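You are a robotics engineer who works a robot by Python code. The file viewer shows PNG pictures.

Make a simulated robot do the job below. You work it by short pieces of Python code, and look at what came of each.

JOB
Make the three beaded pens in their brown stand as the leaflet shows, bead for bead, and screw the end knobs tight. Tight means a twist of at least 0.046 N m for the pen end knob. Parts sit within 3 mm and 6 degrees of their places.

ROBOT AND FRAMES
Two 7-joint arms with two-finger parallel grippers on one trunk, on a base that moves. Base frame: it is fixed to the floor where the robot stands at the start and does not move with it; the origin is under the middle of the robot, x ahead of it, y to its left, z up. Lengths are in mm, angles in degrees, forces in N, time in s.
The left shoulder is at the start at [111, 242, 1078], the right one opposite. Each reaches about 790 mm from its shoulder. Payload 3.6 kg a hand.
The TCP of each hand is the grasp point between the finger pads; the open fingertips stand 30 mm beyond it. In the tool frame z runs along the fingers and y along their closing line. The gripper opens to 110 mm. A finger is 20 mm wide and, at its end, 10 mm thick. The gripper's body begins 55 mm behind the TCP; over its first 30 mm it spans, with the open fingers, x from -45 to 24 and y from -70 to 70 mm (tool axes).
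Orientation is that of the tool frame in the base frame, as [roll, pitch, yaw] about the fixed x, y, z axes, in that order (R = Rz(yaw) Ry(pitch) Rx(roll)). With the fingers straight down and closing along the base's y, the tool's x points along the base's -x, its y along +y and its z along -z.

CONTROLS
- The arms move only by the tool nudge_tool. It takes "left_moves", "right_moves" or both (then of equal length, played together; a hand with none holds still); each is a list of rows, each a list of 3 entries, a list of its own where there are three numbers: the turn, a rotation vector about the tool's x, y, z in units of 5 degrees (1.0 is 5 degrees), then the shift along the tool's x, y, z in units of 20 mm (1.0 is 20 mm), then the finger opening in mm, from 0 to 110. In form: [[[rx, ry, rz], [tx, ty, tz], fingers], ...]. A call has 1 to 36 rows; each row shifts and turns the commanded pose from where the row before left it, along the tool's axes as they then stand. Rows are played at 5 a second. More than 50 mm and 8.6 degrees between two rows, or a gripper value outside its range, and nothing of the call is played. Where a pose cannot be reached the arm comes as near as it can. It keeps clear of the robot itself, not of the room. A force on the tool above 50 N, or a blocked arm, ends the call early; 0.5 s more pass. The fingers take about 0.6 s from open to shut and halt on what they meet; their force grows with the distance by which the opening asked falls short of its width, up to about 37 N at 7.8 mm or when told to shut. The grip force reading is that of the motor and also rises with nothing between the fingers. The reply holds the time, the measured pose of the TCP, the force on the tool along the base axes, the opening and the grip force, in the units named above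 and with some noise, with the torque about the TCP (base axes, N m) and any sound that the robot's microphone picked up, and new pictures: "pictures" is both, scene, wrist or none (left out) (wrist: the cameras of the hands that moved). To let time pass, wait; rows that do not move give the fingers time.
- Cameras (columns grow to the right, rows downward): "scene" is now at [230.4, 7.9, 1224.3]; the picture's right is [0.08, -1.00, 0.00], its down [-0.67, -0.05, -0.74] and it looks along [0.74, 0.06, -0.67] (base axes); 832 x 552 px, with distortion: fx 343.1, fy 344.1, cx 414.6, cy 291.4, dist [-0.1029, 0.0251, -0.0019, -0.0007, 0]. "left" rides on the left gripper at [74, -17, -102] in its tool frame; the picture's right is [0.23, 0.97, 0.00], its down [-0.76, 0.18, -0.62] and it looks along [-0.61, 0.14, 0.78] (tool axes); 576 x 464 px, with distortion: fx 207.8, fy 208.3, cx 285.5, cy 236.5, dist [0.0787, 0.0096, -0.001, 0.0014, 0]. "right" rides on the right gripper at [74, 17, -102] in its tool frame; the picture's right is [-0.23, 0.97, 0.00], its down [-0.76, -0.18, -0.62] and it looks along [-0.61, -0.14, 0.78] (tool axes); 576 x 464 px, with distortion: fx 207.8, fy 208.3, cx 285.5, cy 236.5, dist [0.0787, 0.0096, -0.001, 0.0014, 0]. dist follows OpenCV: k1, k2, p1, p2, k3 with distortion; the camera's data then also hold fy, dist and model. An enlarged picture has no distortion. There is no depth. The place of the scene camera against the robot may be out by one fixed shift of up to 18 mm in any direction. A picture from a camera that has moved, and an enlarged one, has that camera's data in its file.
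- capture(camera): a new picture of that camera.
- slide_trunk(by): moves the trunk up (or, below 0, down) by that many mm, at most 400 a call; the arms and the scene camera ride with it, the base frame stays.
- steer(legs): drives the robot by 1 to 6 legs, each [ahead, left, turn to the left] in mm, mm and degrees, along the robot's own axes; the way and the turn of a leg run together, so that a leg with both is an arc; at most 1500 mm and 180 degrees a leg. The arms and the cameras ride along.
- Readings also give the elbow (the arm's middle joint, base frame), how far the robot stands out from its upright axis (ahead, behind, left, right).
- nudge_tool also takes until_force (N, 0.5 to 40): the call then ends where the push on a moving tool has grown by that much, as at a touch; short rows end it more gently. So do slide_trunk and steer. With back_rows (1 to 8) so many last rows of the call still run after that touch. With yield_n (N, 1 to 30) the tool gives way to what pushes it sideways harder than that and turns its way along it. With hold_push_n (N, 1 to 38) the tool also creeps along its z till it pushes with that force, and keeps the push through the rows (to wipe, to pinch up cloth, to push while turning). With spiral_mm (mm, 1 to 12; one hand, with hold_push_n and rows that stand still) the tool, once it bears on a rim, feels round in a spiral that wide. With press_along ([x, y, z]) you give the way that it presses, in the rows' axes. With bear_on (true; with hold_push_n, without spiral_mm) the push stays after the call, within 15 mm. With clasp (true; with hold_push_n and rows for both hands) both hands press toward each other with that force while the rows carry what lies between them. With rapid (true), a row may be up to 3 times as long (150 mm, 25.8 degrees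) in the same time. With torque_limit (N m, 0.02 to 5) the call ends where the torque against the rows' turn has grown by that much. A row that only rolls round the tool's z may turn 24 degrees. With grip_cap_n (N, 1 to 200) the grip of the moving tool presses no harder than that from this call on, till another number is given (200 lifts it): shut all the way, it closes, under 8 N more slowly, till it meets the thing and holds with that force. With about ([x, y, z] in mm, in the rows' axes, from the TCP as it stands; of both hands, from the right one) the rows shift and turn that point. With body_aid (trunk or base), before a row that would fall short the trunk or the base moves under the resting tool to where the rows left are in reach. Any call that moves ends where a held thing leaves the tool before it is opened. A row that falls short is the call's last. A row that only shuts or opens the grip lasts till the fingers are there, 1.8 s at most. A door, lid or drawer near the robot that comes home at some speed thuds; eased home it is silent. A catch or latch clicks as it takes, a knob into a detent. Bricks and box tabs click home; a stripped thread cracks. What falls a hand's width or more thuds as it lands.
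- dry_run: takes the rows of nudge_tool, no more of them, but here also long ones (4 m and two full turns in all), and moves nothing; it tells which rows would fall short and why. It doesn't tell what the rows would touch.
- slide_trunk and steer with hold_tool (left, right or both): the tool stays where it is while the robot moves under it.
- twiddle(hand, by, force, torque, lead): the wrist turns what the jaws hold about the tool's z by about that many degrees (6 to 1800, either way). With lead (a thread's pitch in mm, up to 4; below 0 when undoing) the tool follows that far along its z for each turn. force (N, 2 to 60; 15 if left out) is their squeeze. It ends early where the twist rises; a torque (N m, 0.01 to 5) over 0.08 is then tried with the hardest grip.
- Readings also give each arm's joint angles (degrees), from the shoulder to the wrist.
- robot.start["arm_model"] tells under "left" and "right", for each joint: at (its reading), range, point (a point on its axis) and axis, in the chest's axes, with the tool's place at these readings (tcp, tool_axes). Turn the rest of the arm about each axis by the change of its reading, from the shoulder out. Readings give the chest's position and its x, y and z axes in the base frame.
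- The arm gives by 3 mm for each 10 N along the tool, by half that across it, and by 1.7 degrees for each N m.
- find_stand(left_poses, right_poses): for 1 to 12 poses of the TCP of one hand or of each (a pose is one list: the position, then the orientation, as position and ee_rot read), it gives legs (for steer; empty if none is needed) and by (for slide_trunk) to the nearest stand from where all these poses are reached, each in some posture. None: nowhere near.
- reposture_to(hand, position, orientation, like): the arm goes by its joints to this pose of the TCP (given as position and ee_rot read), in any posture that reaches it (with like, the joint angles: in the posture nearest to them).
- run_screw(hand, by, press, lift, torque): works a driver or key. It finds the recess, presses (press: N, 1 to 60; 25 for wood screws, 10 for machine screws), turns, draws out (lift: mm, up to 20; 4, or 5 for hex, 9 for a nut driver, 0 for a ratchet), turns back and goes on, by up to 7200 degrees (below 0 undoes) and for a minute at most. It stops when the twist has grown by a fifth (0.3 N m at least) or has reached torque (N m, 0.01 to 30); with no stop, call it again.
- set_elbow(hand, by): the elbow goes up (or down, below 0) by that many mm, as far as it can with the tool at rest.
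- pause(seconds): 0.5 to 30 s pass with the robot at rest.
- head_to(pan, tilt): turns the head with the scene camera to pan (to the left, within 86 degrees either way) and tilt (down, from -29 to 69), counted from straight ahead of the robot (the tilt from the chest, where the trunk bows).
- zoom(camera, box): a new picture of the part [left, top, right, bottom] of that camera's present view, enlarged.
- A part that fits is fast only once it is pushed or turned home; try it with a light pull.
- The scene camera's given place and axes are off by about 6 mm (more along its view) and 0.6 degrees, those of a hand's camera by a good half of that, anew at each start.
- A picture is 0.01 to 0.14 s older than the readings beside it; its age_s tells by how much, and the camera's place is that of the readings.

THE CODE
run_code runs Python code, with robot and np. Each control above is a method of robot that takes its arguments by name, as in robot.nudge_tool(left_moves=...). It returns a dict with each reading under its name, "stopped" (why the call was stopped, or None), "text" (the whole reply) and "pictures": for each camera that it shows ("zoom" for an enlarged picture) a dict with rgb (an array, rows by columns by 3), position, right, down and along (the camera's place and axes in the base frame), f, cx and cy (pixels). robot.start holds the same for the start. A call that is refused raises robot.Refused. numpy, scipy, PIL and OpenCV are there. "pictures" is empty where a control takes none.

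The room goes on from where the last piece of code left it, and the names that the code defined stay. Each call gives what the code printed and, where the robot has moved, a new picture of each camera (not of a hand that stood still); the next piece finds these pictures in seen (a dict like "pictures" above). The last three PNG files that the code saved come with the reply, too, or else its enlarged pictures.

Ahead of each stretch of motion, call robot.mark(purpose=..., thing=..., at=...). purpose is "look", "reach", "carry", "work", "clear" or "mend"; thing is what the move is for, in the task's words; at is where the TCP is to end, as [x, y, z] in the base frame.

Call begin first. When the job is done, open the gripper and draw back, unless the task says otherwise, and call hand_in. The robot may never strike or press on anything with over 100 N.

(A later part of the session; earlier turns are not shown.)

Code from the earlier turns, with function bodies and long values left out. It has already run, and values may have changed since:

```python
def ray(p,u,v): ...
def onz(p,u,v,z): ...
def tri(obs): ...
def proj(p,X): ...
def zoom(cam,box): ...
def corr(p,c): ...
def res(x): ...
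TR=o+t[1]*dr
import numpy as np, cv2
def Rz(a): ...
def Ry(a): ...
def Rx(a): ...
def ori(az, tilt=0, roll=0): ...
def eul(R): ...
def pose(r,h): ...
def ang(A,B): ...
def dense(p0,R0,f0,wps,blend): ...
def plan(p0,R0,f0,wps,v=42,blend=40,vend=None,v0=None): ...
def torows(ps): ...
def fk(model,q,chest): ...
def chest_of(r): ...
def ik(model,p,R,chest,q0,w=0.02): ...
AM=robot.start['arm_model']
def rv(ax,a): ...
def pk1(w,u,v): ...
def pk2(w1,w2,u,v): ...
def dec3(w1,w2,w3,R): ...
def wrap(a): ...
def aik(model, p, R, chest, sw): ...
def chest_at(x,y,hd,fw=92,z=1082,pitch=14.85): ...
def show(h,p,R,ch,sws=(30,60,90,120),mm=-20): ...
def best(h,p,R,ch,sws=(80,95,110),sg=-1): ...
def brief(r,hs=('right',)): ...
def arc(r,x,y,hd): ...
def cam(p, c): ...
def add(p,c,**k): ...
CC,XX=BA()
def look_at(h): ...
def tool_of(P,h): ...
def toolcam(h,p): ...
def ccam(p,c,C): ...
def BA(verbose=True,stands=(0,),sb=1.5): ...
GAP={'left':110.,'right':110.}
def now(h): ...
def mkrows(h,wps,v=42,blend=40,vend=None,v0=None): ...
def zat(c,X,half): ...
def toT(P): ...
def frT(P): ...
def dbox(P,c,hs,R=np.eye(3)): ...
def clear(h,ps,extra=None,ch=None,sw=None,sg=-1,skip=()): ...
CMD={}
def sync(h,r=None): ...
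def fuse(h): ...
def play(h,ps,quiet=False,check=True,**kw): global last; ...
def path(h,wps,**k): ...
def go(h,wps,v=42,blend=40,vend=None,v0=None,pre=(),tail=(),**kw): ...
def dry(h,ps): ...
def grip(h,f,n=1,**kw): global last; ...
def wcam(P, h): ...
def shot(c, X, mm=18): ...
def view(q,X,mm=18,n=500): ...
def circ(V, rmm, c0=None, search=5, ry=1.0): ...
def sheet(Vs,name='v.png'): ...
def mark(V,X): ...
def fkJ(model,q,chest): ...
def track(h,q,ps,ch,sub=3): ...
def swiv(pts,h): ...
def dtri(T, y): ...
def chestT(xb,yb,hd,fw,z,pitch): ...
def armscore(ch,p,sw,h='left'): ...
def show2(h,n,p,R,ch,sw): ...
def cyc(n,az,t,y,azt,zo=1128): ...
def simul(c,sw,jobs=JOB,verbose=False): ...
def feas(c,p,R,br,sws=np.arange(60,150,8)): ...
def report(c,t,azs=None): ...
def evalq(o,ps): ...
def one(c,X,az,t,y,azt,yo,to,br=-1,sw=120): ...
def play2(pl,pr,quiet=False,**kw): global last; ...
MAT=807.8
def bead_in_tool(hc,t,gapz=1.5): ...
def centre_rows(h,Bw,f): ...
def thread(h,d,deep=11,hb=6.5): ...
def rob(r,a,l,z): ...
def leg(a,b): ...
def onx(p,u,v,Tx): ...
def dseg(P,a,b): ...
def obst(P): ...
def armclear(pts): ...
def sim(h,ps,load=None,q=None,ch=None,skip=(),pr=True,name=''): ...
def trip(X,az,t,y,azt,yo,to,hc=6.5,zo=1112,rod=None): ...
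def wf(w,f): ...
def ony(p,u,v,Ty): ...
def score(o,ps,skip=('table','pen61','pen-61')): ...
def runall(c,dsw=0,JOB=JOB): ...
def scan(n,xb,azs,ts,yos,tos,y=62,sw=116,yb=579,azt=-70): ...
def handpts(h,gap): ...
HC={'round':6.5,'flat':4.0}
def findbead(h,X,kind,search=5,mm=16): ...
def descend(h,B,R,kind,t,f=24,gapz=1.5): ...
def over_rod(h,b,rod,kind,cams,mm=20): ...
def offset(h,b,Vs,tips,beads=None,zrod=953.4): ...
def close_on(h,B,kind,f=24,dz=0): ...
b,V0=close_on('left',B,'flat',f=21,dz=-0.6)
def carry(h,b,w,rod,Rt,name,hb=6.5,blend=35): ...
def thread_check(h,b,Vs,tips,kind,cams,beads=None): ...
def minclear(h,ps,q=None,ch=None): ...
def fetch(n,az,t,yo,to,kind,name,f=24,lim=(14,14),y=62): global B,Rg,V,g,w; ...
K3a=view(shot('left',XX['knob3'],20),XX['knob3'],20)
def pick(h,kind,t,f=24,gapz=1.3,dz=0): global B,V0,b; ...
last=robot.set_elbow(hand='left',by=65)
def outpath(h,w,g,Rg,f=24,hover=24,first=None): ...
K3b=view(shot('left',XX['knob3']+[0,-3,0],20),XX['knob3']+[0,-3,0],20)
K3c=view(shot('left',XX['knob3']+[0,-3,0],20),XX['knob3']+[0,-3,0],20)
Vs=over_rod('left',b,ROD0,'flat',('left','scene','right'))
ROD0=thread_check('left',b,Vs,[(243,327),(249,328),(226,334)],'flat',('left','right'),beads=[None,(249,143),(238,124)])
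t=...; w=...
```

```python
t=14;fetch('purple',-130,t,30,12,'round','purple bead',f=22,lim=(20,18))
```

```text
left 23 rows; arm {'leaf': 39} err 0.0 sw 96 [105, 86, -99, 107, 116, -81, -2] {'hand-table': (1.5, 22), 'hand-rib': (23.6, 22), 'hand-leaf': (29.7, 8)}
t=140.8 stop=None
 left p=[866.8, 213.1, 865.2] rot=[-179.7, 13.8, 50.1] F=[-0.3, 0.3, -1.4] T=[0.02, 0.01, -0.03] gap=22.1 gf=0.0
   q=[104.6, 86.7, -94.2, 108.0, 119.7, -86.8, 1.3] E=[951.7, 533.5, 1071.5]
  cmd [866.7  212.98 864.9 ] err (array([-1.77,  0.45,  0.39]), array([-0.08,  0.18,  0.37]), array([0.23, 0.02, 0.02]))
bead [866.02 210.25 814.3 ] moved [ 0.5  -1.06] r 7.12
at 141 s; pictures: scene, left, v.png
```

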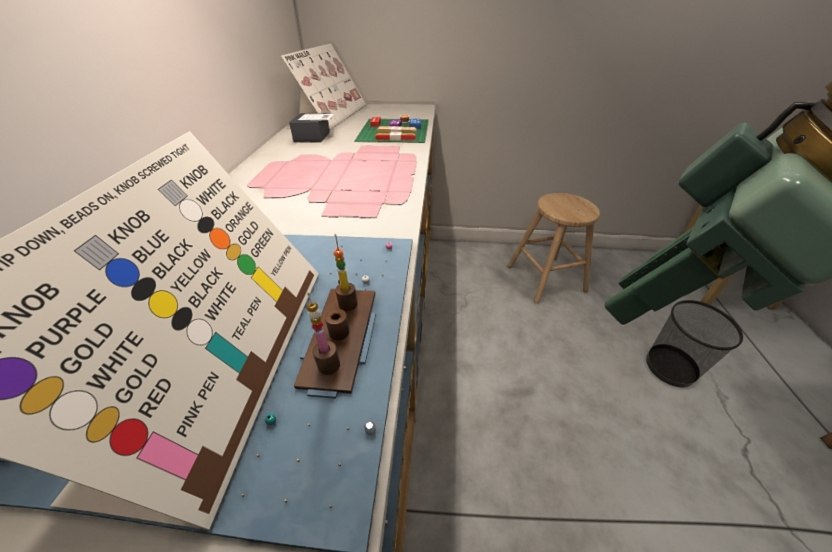

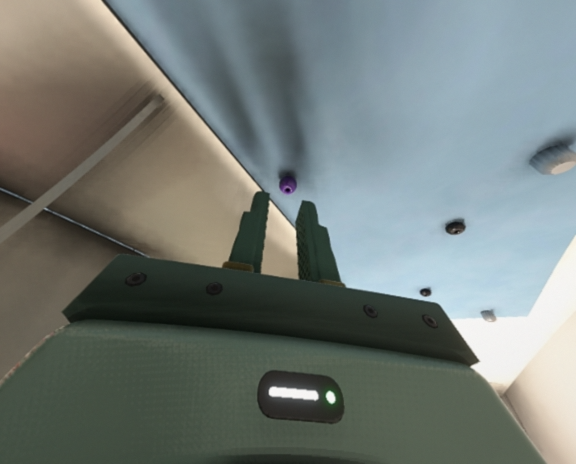

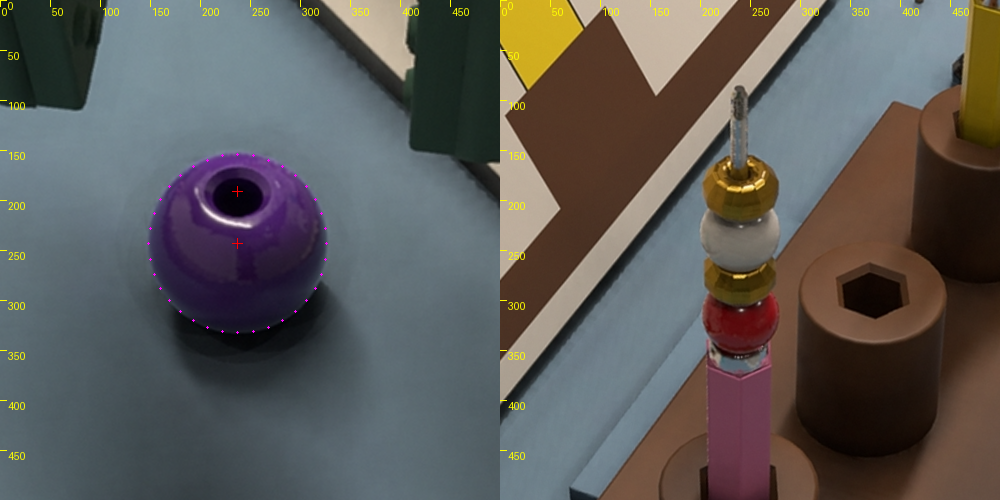

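```python
pick('left','round',t,f=22,gapz=1.3)
carry('left',b,w,ROD0,ori(-44,t),'purple bead')
Vs=over_rod('left',b,ROD0,'round',('left','scene','right'));sheet(Vs)
```

```text
t=142.6 stop=None
 left p=[867.9, 211.0, 840.4] rot=[-179.7, 13.8, 50.2] F=[-0.1, -0.5, -0.2] T=[0.0, 0.02, -0.01] gap=22.1 gf=0.1
   q=[101.6, 86.0, -95.5, 106.9, 116.6, -81.7, -1.3] E=[954.1, 526.0, 1071.1]
  cmd [867.53 211.91 840.46] err (array([-0.04,  0.13, -1.44]), array([ 0.4 , -1.  , -0.23]), array([0.34, 0.06, 0.03]))
bead [865.53 211.06 814.3 ] moved [-0.5   0.81] r 7.19
off [ 4.42 -0.96 25.86] gap 13.9 gf 11.6 F [1.0, -0.9, 0.4]
bead [865.17 210.59 814.3 ] moved [-0.36 -0.47] r 7.24
in tool [ 3.98  0.07 26.13]
 left 21 rows; arm {'leaf': 41} err 0.0 sw 113 [137, 31, -110, 107, 135, -103, 145] {'load-pen61': (9.4, 20), 'hand-pen61': (11.0, 20), 'load-table': (18.0, 0), 'hand-table': (19.6, 0), 'hand-rib': (26.4, 0), 'hand-leaf': (31.6, 11), 'load-leaf': (34.1, 11)}
t=148.1 stop=None
 left p=[578.3, 143.1, 998.7] rot=[-179.8, 13.7, 136.0] F=[0.0, -0.2, -0.4] T=[0.03, 0.02, -0.03] gap=13.8 gf=14.6
   q=[139.9, 29.7, -113.6, 106.9, 135.2, -99.2, 142.2] E=[789.4, 324.5, 1231.4]
  cmd [577.82 143.33 997.45] err (array([-0.67, -0.09, -1.86]), array([ 0.46, -0.27,  1.19]), array([ 0.09,  0.35, -0.04]))
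left bead px [249.05 170.06  93.12]
scene bead px [260.61 151.02  89.13]
right bead px [233.95 128.62  89.49]
at 148 s; pictures: scene, left, v.png
```

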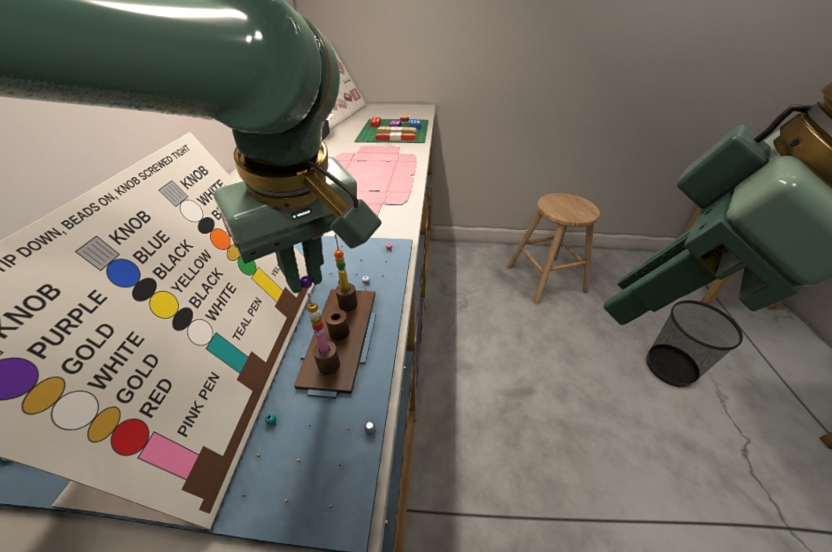

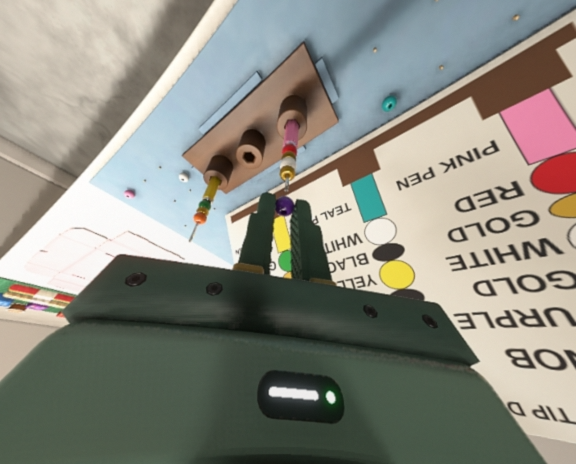

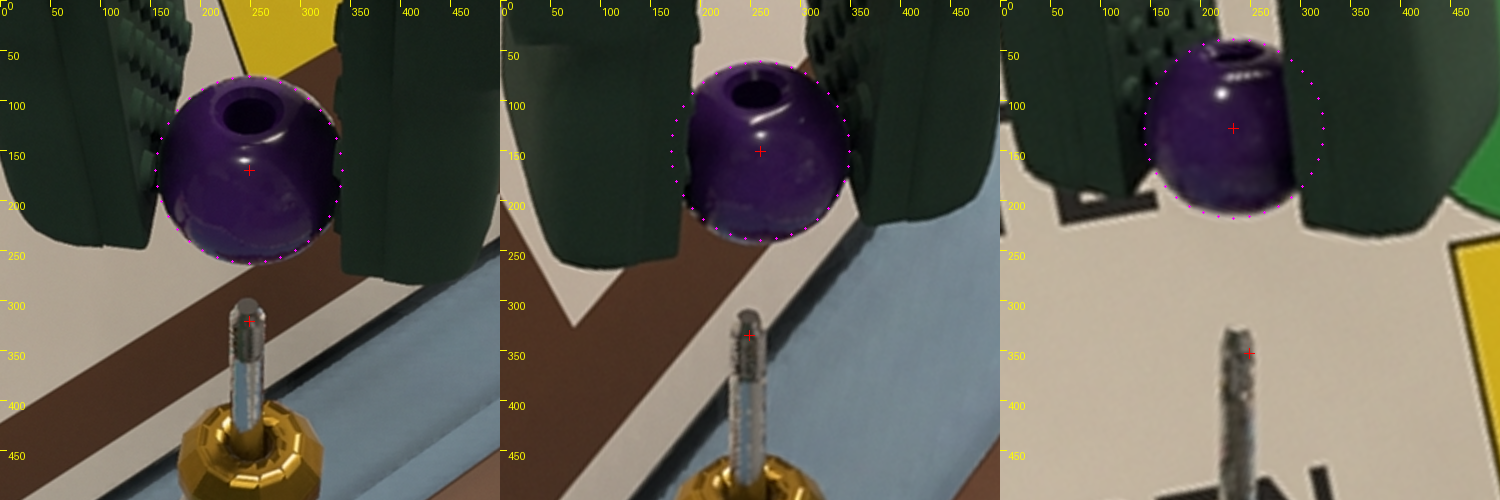

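```python
def thread_check(h,b,Vs,tips,kind,cams,beads=None,deep=None):
    d=offset(h,b,Vs,tips,beads);tp,tR=CMD[h];rod=tp+tR@b+d
    assert np.linalg.norm(d[:2])<4
    thread(h,d,deep=deep or (11 if kind=='round' else 9),hb=HC[kind])
    tp,tR=CMD[h];Bw=tp+tR@b
    sheet([view(shot(k,Bw),Bw,18,n=400) for k in cams]);return rod
ROD0=thread_check('left',b,Vs,[(247,306),(249,317),(238,331)],'round',('left','right'),deep=9.5)
```

```text
d [  1.6   -0.87 -18.22] res [-0.03  0.02  0.03 -0.11 -0.03  0.07] hand only [  1.25  -0.66 -17.72] rod [581.21 140.81 952.91]
t=150.0 stop=None
 left p=[580.4, 141.0, 970.4] rot=[-179.8, 13.6, 136.0] F=[0.3, 0.3, 0.5] T=[-0.04, -0.03, 0.02] gap=13.8 gf=14.6
   q=[136.4, 30.5, -113.8, 108.5, 130.6, -97.4, 143.2] E=[791.7, 316.5, 1210.7]
  cmd [579.6  142.31 969.73] err (array([ 0.88, -0.09, -0.68]), array([ 0.98, -1.46,  0.67]), array([ 0.05,  0.3 , -0.08]))
at 150 s; pictures: scene, left, v.png
```

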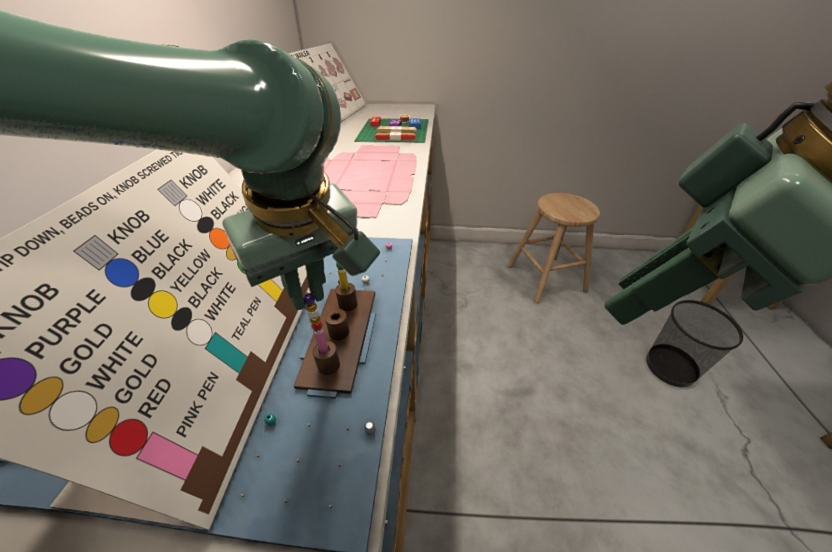

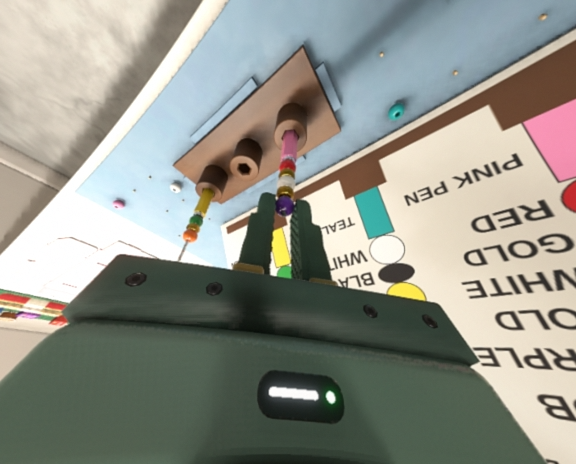

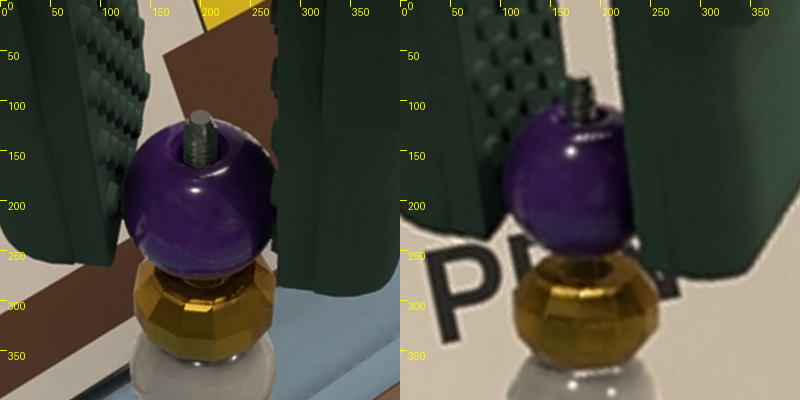

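```python
KH=14.5
def findknob(h,X,search=4,mm=16,ztop=None):
    X=np.r_[X[:2],ztop or MAT+KH]
    V=view(shot(h,X,mm),X,mm);el=abs(V['along'][2])
    c=circ(V,4.15,search=search,ry=el)
    K=onz(V,c[0],c[1],X[2]);print('knob top',K,'moved',(K-X)[:2],'r %.2f'%(c[2]/V['f']*V['d']))
    for a in np.arange(0,360,20):
        V['marks'].append(('c',*proj(V,K+Rz(a)@[6.7,0,-KH]),0,1))
    return K,V
K=np.array([1015.5,156.4,MAT+KH]);Rg=ori(-15);g=np.r_[K[:2],MAT+2+30]
_,_,_,_,w=trip(np.r_[K[:2],814],-15,0,62,-47,10,10)
ps=outpath('left',w,g,Rg,f=24,hover=24)
sim('left',ps+[(g,Rg,24)],skip=('pen61',))
a,c=minclear('left',ps+[(g,Rg,24)]);assert a>18 and c>18,(a,c)
robot.mark(purpose='reach',thing='end knob',at=g.tolist())
play('left',ps)
K,V=findknob('left',K)
V3=view(shot('scene',frT([0,62,925]),40),frT([0,62,925]),40);V4=view(shot('right',frT([0,62,925]),40),frT([0,62,925]),40)
sheet([V,V3,V4])
```

```text
left 22 rows; arm {'leaf': 44, 'wall': 48} err 0.0 sw 108 [115, 66, -117, 60, 130, -92, 89] {'hand-table': (2.0, 21), 'hand-leaf': (30.8, 9)}
t=154.9 stop=None
 left p=[1016.6, 156.4, 865.1] rot=[180.0, 0.0, 165.1] F=[0.4, 0.1, -0.1] T=[-0.01, -0.01, -0.04] gap=24.5 gf=0.1
   q=[117.8, 66.7, -115.3, 60.5, 130.7, -97.0, 91.8] E=[925.3, 428.1, 1098.2]
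  cmd [1015.8   156.41  864.1 ] err (array([1.95, 0.08, 1.68]), array([1.1, 0. , 1.3]), array([-0.05,  0.02, -0.08]))
knob top [1015.78  155.89  822.3 ] moved [ 0.28 -0.51] r 4.02
at 155 s; pictures: scene, left, v.png
```

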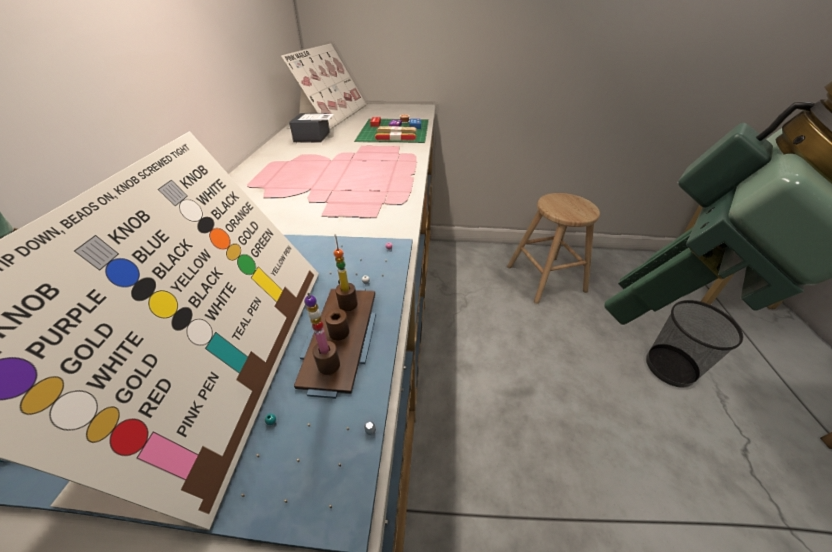

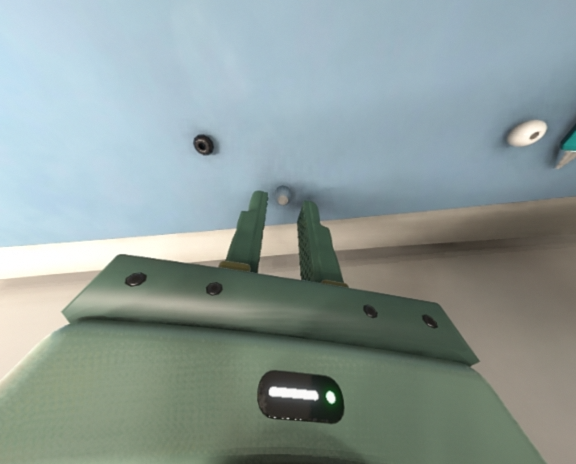

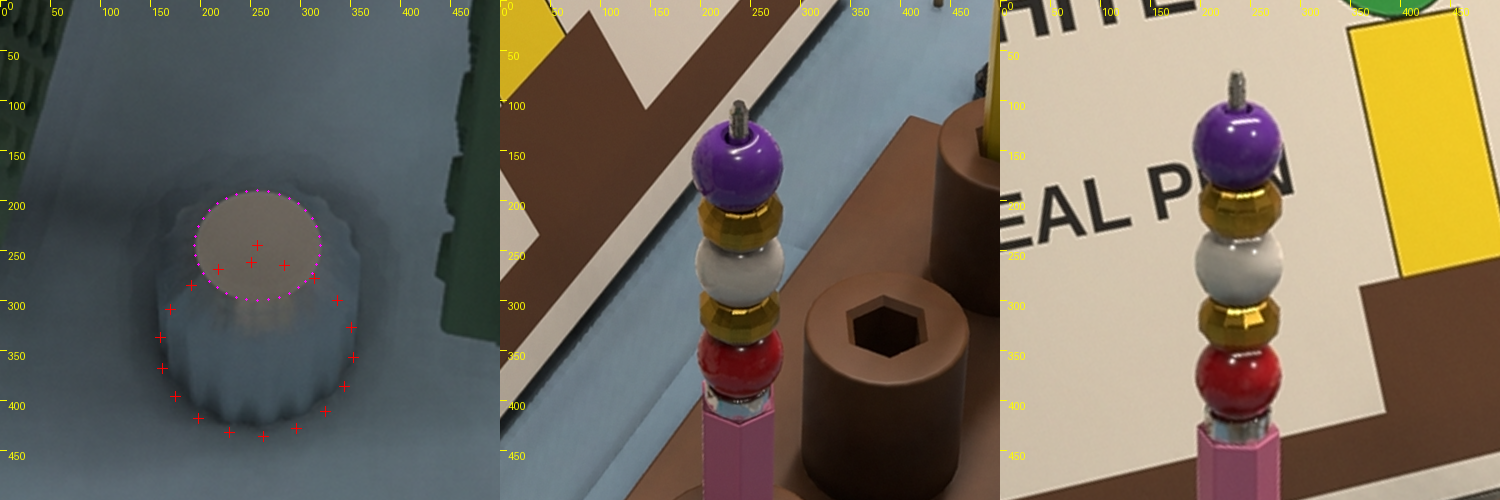

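```python
KH=14.0
K,V=findknob('left',K,search=2)
def desc_to(h,g,R,f=24):
    p0,R0=CMD[h];hgt=p0[2]-g[2]
    zs=[z for z in(18,13,8.5,4.5,1.8,0) if z<hgt-2]
    return play(h,[(p0,R0,GAP[h])]+[(g+[0,0,z]+(p0-g)*[1,1,0]*max(0,(z-12)/(hgt-12)),R,f) for z in zs],until_force=3)
Va=V
desc_to('left',np.r_[K[:2],MAT+32],Rg)
K,V=findknob('left',K,search=3);print(tri([(Va,*Va['marks'][0][1:3]),(V,*V['marks'][0][1:3])]))
tp,tR=CMD['left'];print(tR.T@(K-tp));sheet([V])
```

```text
knob top [1016.06  155.87  821.8 ] moved [ 0.28 -0.02] r 4.04
t=156.4 stop=None
 left p=[1016.2, 155.8, 841.6] rot=[180.0, 0.0, 165.1] F=[-0.1, -0.2, -0.8] T=[0.0, 0.0, 0.03] gap=24.5 gf=0.0
   q=[114.2, 66.4, -114.9, 60.0, 129.4, -92.8, 89.9] E=[924.2, 424.6, 1087.0]
  cmd [1015.95  155.84  839.89] err (array([-1.16, -0.27, -0.86]), array([ 0.14, -0.07,  1.8 ]), array([ 0.03,  0.04, -0.09]))
knob top [1016.69  155.63  821.8 ] moved [ 0.63 -0.24] r 4.03
(array([1012.95,  155.97,  827.4 ]), [0.11, 0.11])
[-0.76 -0.01 18.09]
at 156 s; pictures: scene, left, v.png
```

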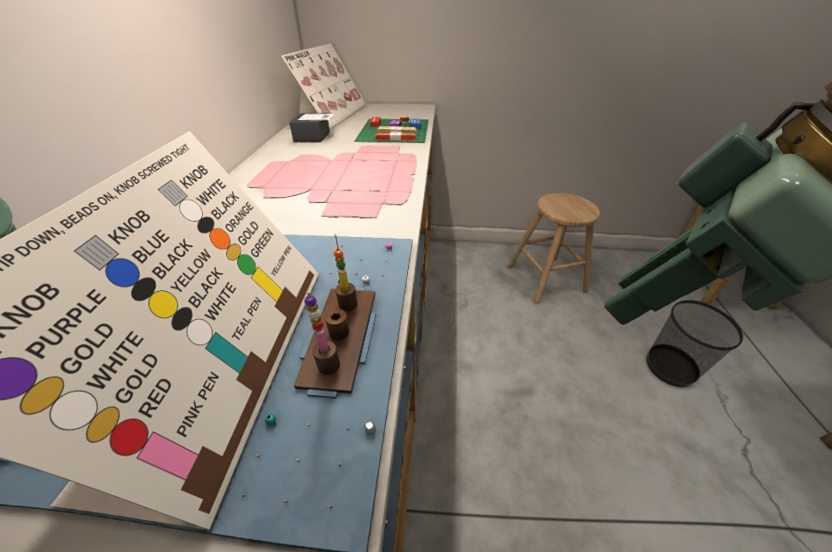

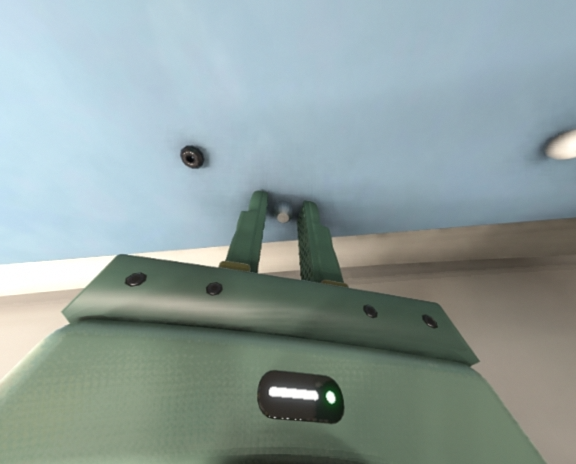

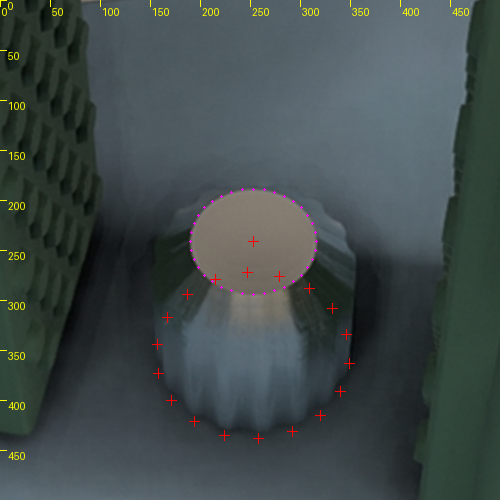

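```python
p1=tp+tR@[-0.65,0,0]
play('left',[(tp,tR,24),(p1,tR,24),(p1,tR,0)],grip_cap_n=18,quiet=True);print(last['left_finger_gap'],last['left_grip_force'],last['left_force'])
K,V0=findknob('left',K,search=2);tp,tR=CMD['left'];kt=tR.T@(K-tp);print(kt)
assert 11.5<last['left_finger_gap']<14 and np.abs(kt[:2]).max()<1
kb=kt+[0,0,KH]
Rt=ori(-42)
th=ROD0+[0,0,15]-Rt@kb
ps=path('left',wf(w[::-1],0)+[(th+[0,0,16],Rt,0),(th,Rt,0)],vend=6,blend=35);sim('left',ps,[kb])
robot.mark(purpose='carry',thing='end knob',at=(th-[0,0,17]).tolist())
play('left',ps)
def over_knob(h,kt,rod,cams,mm=22):
    tp,tR=CMD[h];Kw=tp+tR@kt;M=(Kw+rod)/2;Vs=[]
    for cname in cams:
        V=view(shot(cname,M,mm),M,mm);el=abs(V['along'][2])
        c=circ(V,4.03,proj(V,Kw),1.5 if cname==h else 3,ry=el);mark(V,rod);print(cname,'top px',c);Vs.append(V)
    return Vs
Vs=over_knob('left',kt,ROD0,('left','scene','right'));sheet(Vs)
```

```text
12.4 13.6 [0.7, 0.1, -0.2]
knob top [1016.62  155.68  821.8 ] moved [-0.07  0.06] r 4.08
[-0.1  -0.   18.18]
 left 20 rows; arm {'leaf': 42, 'wall': 47} err 0.0 sw 110 [135, 33, -110, 99, 146, -102, 136] {'load-pen61': (12.9, 19), 'hand-pen61': (15.1, 19), 'load-table': (18.0, 0), 'hand-table': (20.2, 0), 'hand-leaf': (30.9, 10), 'load-leaf': (34.8, 10)}
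t=162.8 stop=None
 left p=[580.6, 141.2, 1000.6] rot=[-179.9, 0.1, 138.0] F=[0.1, -0.2, 0.7] T=[0.01, 0.0, 0.01] gap=12.3 gf=17.8
   q=[137.3, 32.8, -112.1, 99.8, 146.3, -99.3, 134.1] E=[805.4, 327.3, 1214.3]
  cmd [ 580.96  141.03 1000.  ] err (array([-1.28,  1.19, -1.32]), array([-0.54,  0.32,  0.52]), array([-0.16,  0.21, -0.05]))
left top px [250.9  160.11  49.17]
scene top px [250.99 108.37  47.13]
right top px [228.93  78.81  42.41]
at 163 s; pictures: scene, left, v.png
```

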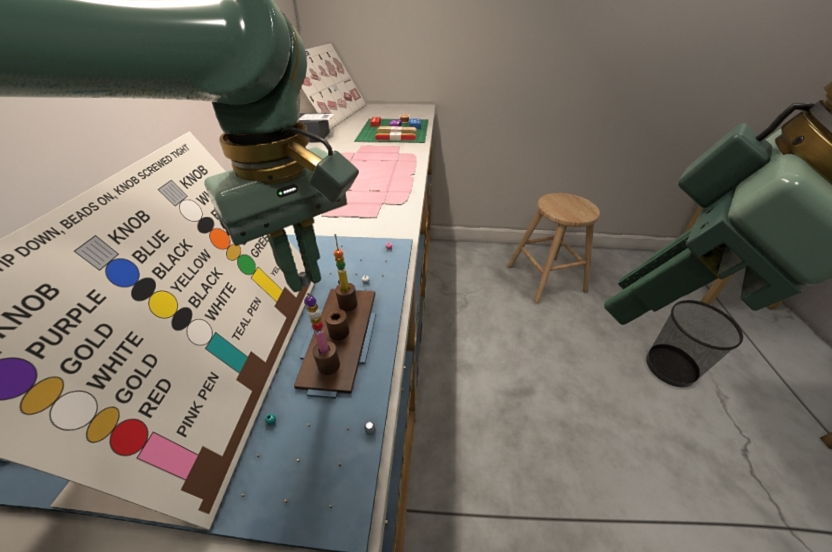

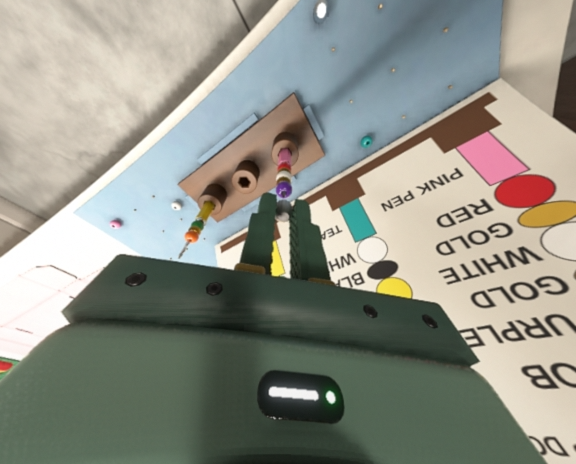

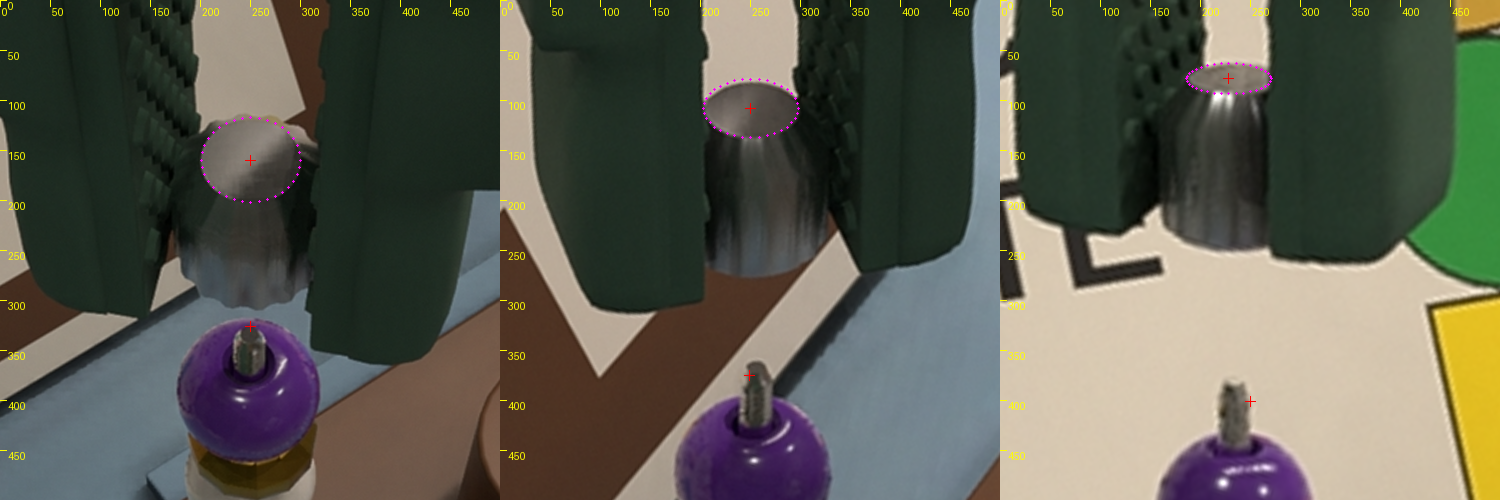

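```python
d=offset('left',kt,Vs,[(250,334),(257,368),(233,384)],[None,(251,110),None])
tp,tR=CMD['left'];ROD0=tp+tR@kt+d
T0=tp+d+[0,0,KH]   # knob bottom level with the rod tip
print(T0)
assert np.linalg.norm(d[:2])<3
ps=[(tp,tR,0)]+[(T0+[0,0,z],tR,0) for z in(9,5,2.5,1,0,-0.8,-1.6,-2.4,-3.2,-4,-4.8,-5.6)]
play('left',ps,until_force=2.5)
tp,tR=CMD['left'];print(tp-T0)
Kw=tp+tR@kt-[0,0,12]
sheet([view(shot(k,Kw),Kw,18,n=450) for k in('left','scene','right')])
```

```text
d [ -0.77   0.22 -28.4 ] res [ 0.27 -0.07 -0.01  0.02 -0.26  0.02] hand only [ -0.68   0.49 -28.43] rod [580.25 141.17 953.43]
[580.19 141.25 985.6 ]
t=165.7 stop=stopped in row 12 (left hand): the force on the tool changed by as much as was asked; the commanded pose now lies on the row's line, as far along as the tool got
 left p=[581.2, 142.0, 983.5] rot=[-179.9, 0.1, 138.0] F=[-0.2, 0.8, -0.8] T=[-0.03, 0.01, 0.01] gap=12.3 gf=18.4
   q=[135.5, 33.0, -112.4, 101.1, 143.4, -97.1, 134.2] E=[805.3, 323.3, 1204.8]
  cmd [580.22 142.26 982.37] err None
[ 0.03  1.01 -3.24]
at 166 s; pictures: scene, left, v.png
```

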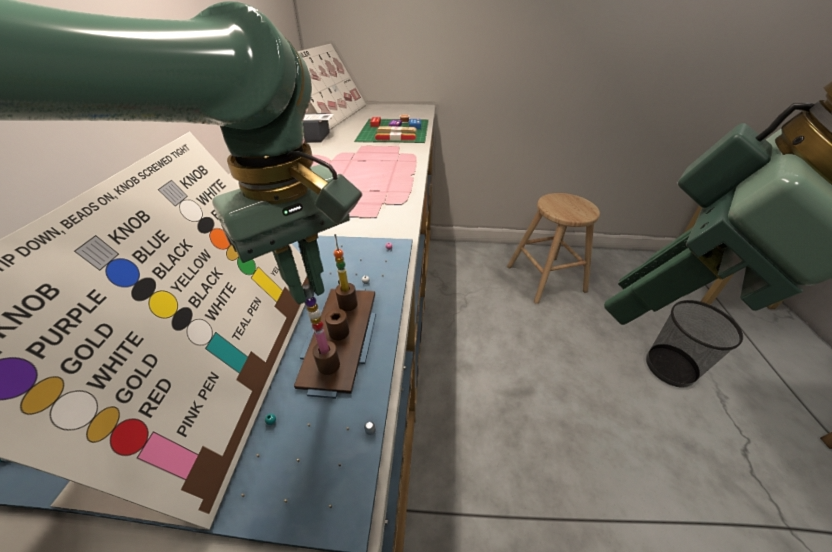

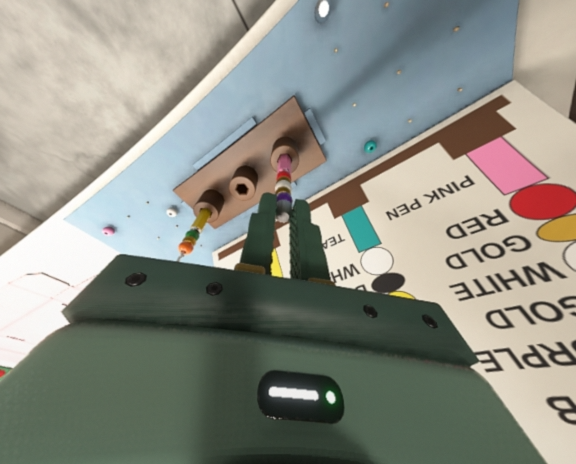

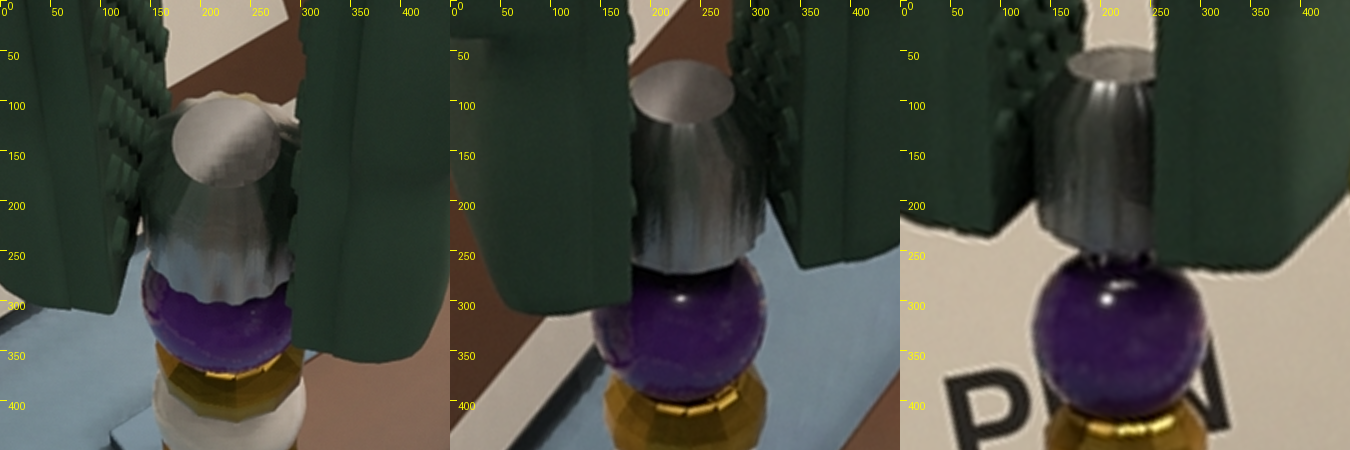

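```python
def knobgap(cname,rod,n=450):
    X=rod+[0,0,-2];V=view(shot(cname,X),X,18,n=n);el=abs(V['along'][2])
    c=circ(V,4.03,proj(V,rod+[0,0,10]),3,ry=el);c2=circ(V,7.05,proj(V,rod-[0,0,12.3]),3)
    s=V['f']/V['d'];print(cname,'top',c,'bead',c2,'dz %.2f'%((c2[1]-c[1])/s/np.sqrt(1-el*el)));return V
Va=knobgap('right',ROD0)
rows=[[[0,0,4.4],[0,0,0],0]]*13
print(robot.dry_run(left_moves=rows)['text'])
robot.mark(purpose='work',thing='end knob of the pink pen',at=CMD['left'][0].tolist())
last=robot.nudge_tool(left_moves=rows,hold_push_n=3,torque_limit=0.08,pictures='none');print(last['text'][:900])
sync('left')
Vb=knobgap('right',ROD0);Vc=knobgap('scene',ROD0);sheet([Va,Vb,Vc])
```

```text
right top [199.52  57.02  46.72] bead [206.8  329.85  87.9 ] dz 23.70
every row is in reach
clock: 168.1
left_position: [580.3, 141.5, 985.0]
left_ee_rot: [179.7, -0.2, 6.0]
left_force: [-0.1, 0.4, 0.1]
left_wrist_torque: [0.04, 0.02, 0.0]
left_finger_gap: 12.2
left_grip_force: 17.7
left_joint angles: [114.0, 35.4, -83.9, 100.5, 142.4, -124.1, 21.1]
left_elbow: [816.9, 299.0, 1122.0]
right_position: [272.4, 208.8, 1067.1]
right_ee_rot: [-180.0, 25.3, 146.2]
right_force: [-0.2, -0.4, 0.7]
right_wrist_torque: [0.01, 0.0, 0.03]
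right_finger_gap: 24.4
right_grip_force: 0.0
right_joint angles: [124.7, 54.1, -76.7, 128.4, 136.9, -98.9, 57.2]
right_elbow: [-64.8, 305.9, 1153.3]
left joints allow a turn about the tool's z of: [220.0, -200.0]
the left upper arm leant on something, up to 34 N
trunk travel left (down, up): [-194.0, 569.0]
robot x, y, heading: [390.2, 643.9, -85.5]
stands out: [576.0, 299.0, 463.0, 546.0]
chest position: [395.8, 556.0, 1080.6]
chest axes: [[0.0741, -0.9635
right top [240.12  62.03  28.45] bead [221.92 306.48  87.56] dz 21.23
scene top [260.88 138.92  47.95] bead [221.09 286.38  86.76] dz 15.38
at 168 s; hardest press of base, trunk or arm so far: 44 N; pictures: scene, left, v.png
```

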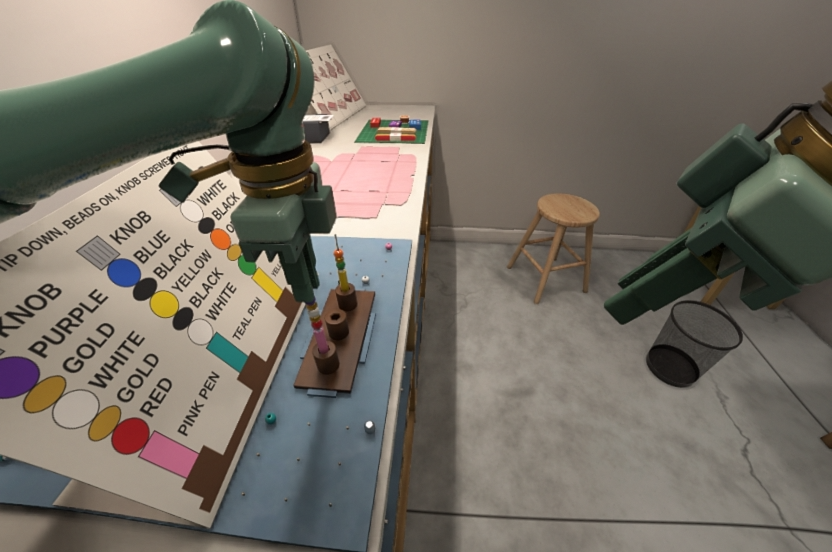

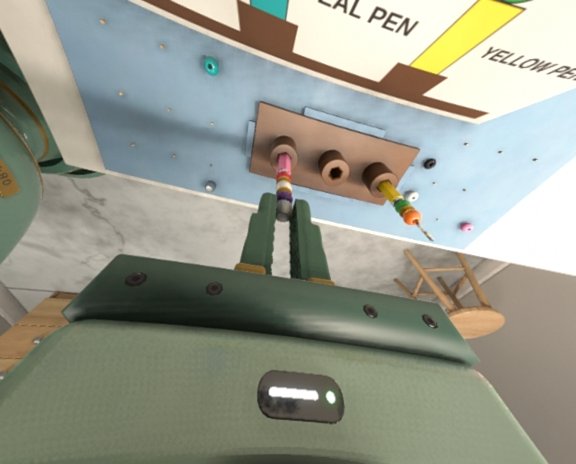

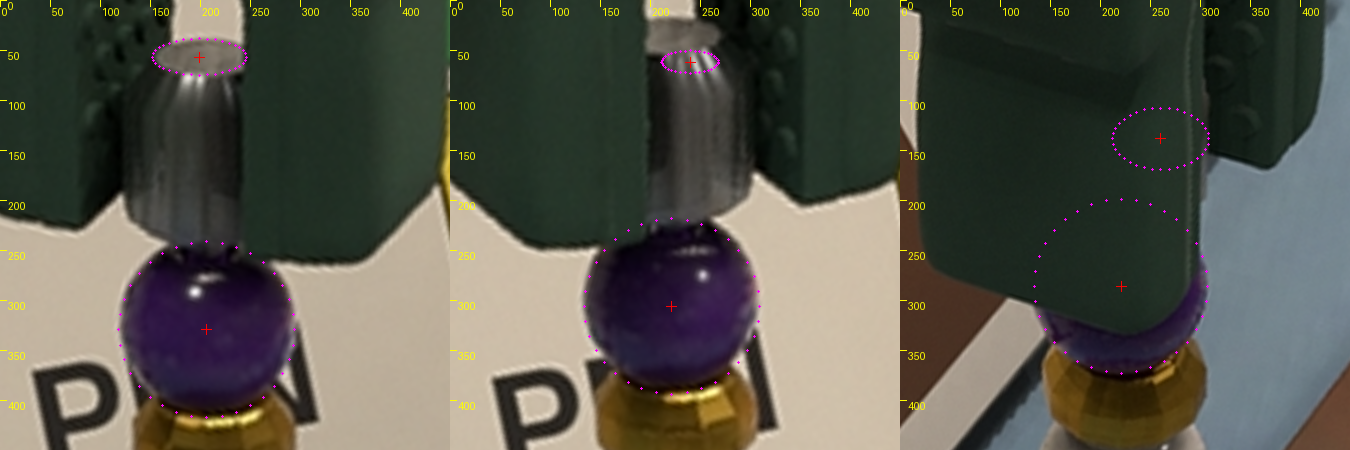

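```python
print(last['stopped'])
ch=chest_of(last);qbad=last['left_joint angles']
print({k:round(v) for k,v in armclear(fk(AM['left'],qbad,ch)[2]).items()})
q0=[135.5,33.0,-112.4,101.1,143.4,-97.1,134.2];p,R,_=fk(AM['left'],q0,ch)
o=track('left',q0,[(p,R@Rz(22*i),0) for i in range(7)],ch);print('model after 132 deg',np.round(o[-1][0]),qbad)
robot.mark(purpose='mend',thing='left arm off the leaflet',at=CMD['left'][0].tolist())
last=robot.set_elbow(hand='left',by=85);brief(last,('left',));print([l for l in last['text'].split('\n') if 'lean' in l or 'turn' in l])
sync('left');pts=fk(AM['left'],last['left_joint angles'],chest_of(last))[2]
print(swiv(pts,'left'),{k:round(v) for k,v in armclear(pts).items()})
Vs=[]
for X in(TR,XX['leafBR']):
    V=view(shot('scene',X,30),X,30,n=400);mark(V,X);Vs.append(V)
sheet(Vs+[view(shot('right',ROD0),ROD0,18,n=400)])
```

```text
stopped in row 8 (left hand): the arm was blocked (upper arm on something outside); the commanded pose is now the measured one
{'leaf': -17, 'rib': 45, 'wall': 236, 'handle': 297, 'table': 234}
model after 132 deg [ 113.   35.  -82.  101.  142. -125.   22.] [114.0, 35.4, -83.9, 100.5, 142.4, -124.1, 21.1]
t=169.3 stop=None
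 left p=[579.9, 139.8, 984.0] rot=[179.9, -0.1, 6.1] F=[-1.0, 1.2, -0.6] T=[0.03, 0.11, -0.01] gap=12.2 gf=17.1
   q=[134.1, 33.3, -110.3, 100.4, 143.6, -99.6, 3.5] E=[806.3, 319.9, 1197.3]
['the left upper arm leant on something, up to 23 N']
110.23201896388714 {'leaf': 36, 'rib': 110, 'wall': 243, 'handle': 306, 'table': 246}
at 169 s; hardest press of base, trunk or arm so far: 44 N; pictures: scene, v.png
```

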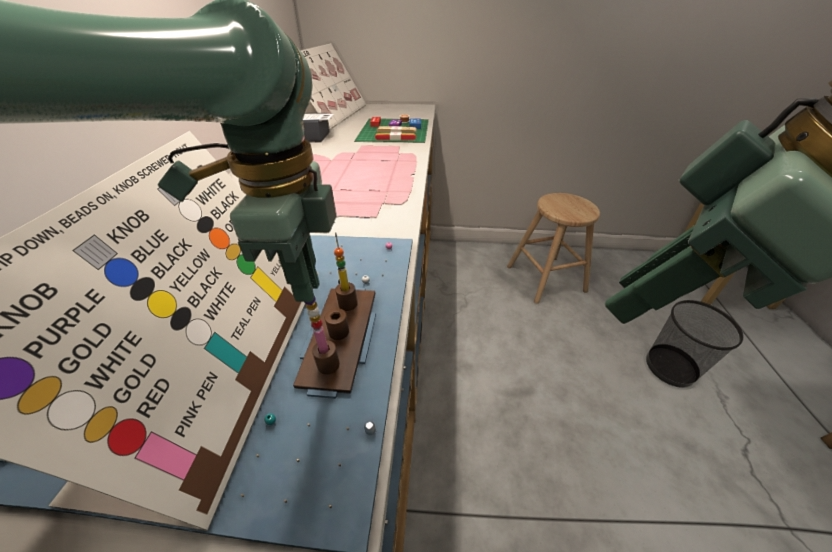

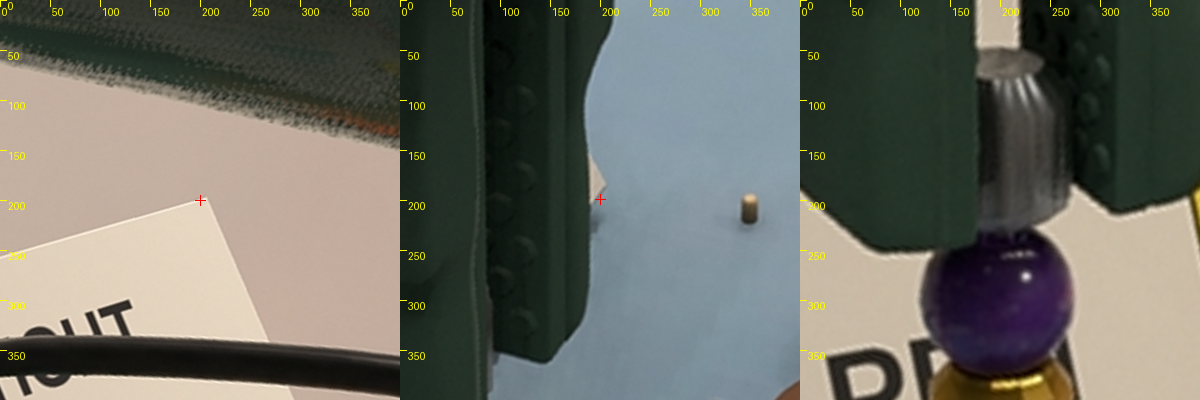

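```python
ROD2=np.array([589.3,17.7,953.4])+(ROD0-np.array([581.0,142.3,953.4]))*[1,1,0];print(ROD2)
for az,t in[(-130,6),(-100,6),(-70,6)]:
    g,Rg,th,Rt,w=trip(XX['blackC'],az,t,-62,-50,10,10,hc=4,rod=ROD2)
    tp,tR=CMD['left'];w0=[(w[0][0]+[0,0,0],ori(-150,8)),(w[1][0],ori(az*0.6-150*0.4,10))]+w[2:]
    ps=outpath('left',w0,g,Rg,f=23)+[(g,Rg,23)]
    ps+=plan(g,Rg,13,wf(w[::-1],13)+[(th+[0,0,12],Rt,13),(th,Rt,13),(th-[0,0,28],Rt,13)])[1:]
    sim('left',ps,skip=('table','pen61','pen-61'),name=str((az,t)))
```

```text
[588.55  16.57 953.4 ]
(-130, 6) left 42 rows; arm {'leaf': 15} err 0.0 sw 126 [132, 15, -125, 66, 147, -92, 103] {'hand-leaf': (30.3, 8)}
(-100, 6) left 41 rows; arm {'leaf': 18} err 0.0 sw 130 [134, 14, -128, 66, 149, -90, 101] {'hand-leaf': (30.3, 8)}
(-70, 6) left 43 rows; arm {'leaf': 18} err 0.0 sw 133 [135, 13, -132, 66, 152, -88, 99] {'hand-leaf': (30.3, 33)}
at 169 s; hardest press of base, trunk or arm so far: 44 N; pictures: none, as the robot has not moved
```

```python
for az,t in[(-100,6),(-100,14),(-75,14),(-75,18)]:
    g,Rg,th,Rt,w=trip(XX['blackC'],az,t,-62,-52,10,12,hc=4,rod=ROD2)
    w0=[(w[0][0],ori(-145,8)),(w[1][0],ori(az*0.6-150*0.4,12))]+w[2:]
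    ps=outpath('left',w0,g,Rg,f=23)+[(g,Rg,23)]
    ps+=plan(g,Rg,13,wf(w[::-1],13)+[(th+[0,0,12],Rt,13),(th,Rt,13),(th-[0,0,28],Rt,13)])[1:]
    o=track('left',last['left_joint angles'],ps,chest_of(last),sub=2)
    print(az,t,[round(min(armclear(x[1]).values())) for x in o],[round(swiv(x[1],'left')) for x in o[::4]],max(x[2] for x in o))
```

```text
-100 6 [35, 42, 51, 56, 61, 66, 70, 72, 73, 74, 75, 73, 70, 67, 63, 56, 43, 31, 24, 22, 17, 21, 28, 42, 54, 64, 69, 75, 82, 89, 93, 96, 100, 101, 96, 91, 88, 87, 86, 83, 80] [110, 108, 101, 97, 107, 115, 104, 103, 120, 132, 135] 0.0019611720027347575
-100 14 [35, 42, 51, 56, 61, 66, 70, 72, 73, 74, 75, 73, 71, 70, 69, 66, 60, 53, 48, 46, 42, 45, 51, 59, 66, 70, 73, 77, 82, 88, 92, 95, 99, 100, 96, 93, 91, 91, 91, 88, 85] [110, 108, 102, 96, 104, 112, 101, 102, 119, 133, 137] 0.0017515953238754743
-75 14 [35, 42, 51, 57, 61, 66, 70, 73, 75, 77, 79, 80, 79, 77, 76, 73, 69, 63, 56, 50, 48, 43, 47, 54, 63, 70, 74, 78, 82, 88, 94, 97, 101, 103, 100, 96, 93, 92, 92, 89, 86] [110, 108, 103, 99, 105, 114, 108, 105, 120, 133, 137] 0.0017624864790594403
-75 18 [35, 42, 51, 57, 61, 66, 70, 73, 75, 77, 79, 80, 79, 78, 77, 76, 74, 70, 65, 61, 59, 54, 58, 64, 70, 74, 76, 79, 83, 88, 93, 97, 101, 103, 101, 97, 95, 95, 95, 92, 90] [110, 108, 103, 99, 103, 112, 106, 104, 120, 134, 138] 0.0016385765422035395
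at 169 s; hardest press of base, trunk or arm so far: 44 N; pictures: none, as the robot has not moved
```

```python
_play=play
def play(h,ps,lim=15,**kw):
    o=track(h,last[h+'_joint angles'],ps,chest_of(last),sub=2)
    a=min(min(armclear(x[1]).values()) for x in o)
    if a<lim: raise RuntimeError('arm clearance %.0f'%a)
    r=_play(h,ps,**kw)
    for l in r['text'].split('\n'):
        if 'leant' in l or 'heard' in l or 'sound' in l:print('!!',l)
    return r
az,t=-85,13
g,Rg,th,Rt,w=trip(XX['blackC'],az,t,-62,-52,10,12,hc=4,rod=ROD2)
w0=[(w[0][0],ori(-145,8)),(w[1][0],ori(az*0.6-150*0.4,12))]+w[2:]
ps=outpath('left',w0,g,Rg,f=23);ps=[ps[0],ps[1]]+ps[1:]
robot.mark(purpose='reach',thing='black bead',at=g.tolist())
play('left',ps)
B,V=findbead('left',XX['blackC'],'flat',search=6,mm=20)
V3=view(shot('scene',frT([0,62,930]),45),frT([0,62,930]),45);V4=knobgap('right',ROD0,n=500)
sheet([V,V3,V4])
```

```text
t=174.3 stop=None
 left p=[979.7, 100.7, 865.5] rot=[-179.9, 13.3, 95.0] F=[-0.1, -1.0, 0.1] T=[0.04, -0.01, 0.0] gap=23.0 gf=0.1
   q=[116.4, 66.1, -113.5, 67.8, 121.5, -78.7, 22.9] E=[924.7, 424.7, 1098.2]
  cmd [978.76 101.56 865.18] err (array([-0.38, -0.74,  0.9 ]), array([ 1.12, -1.39,  0.72]), array([-0.37, -0.03, -0.04]))
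bead [977.14 103.11 811.8 ] moved [-1.38  0.38] r 6.63
right top [244.02  68.87  54.31] bead [242.83 369.97  98.51] dz 23.54
at 174 s; hardest press of base, trunk or arm so far: 44 N; pictures: scene, left, v.png
```

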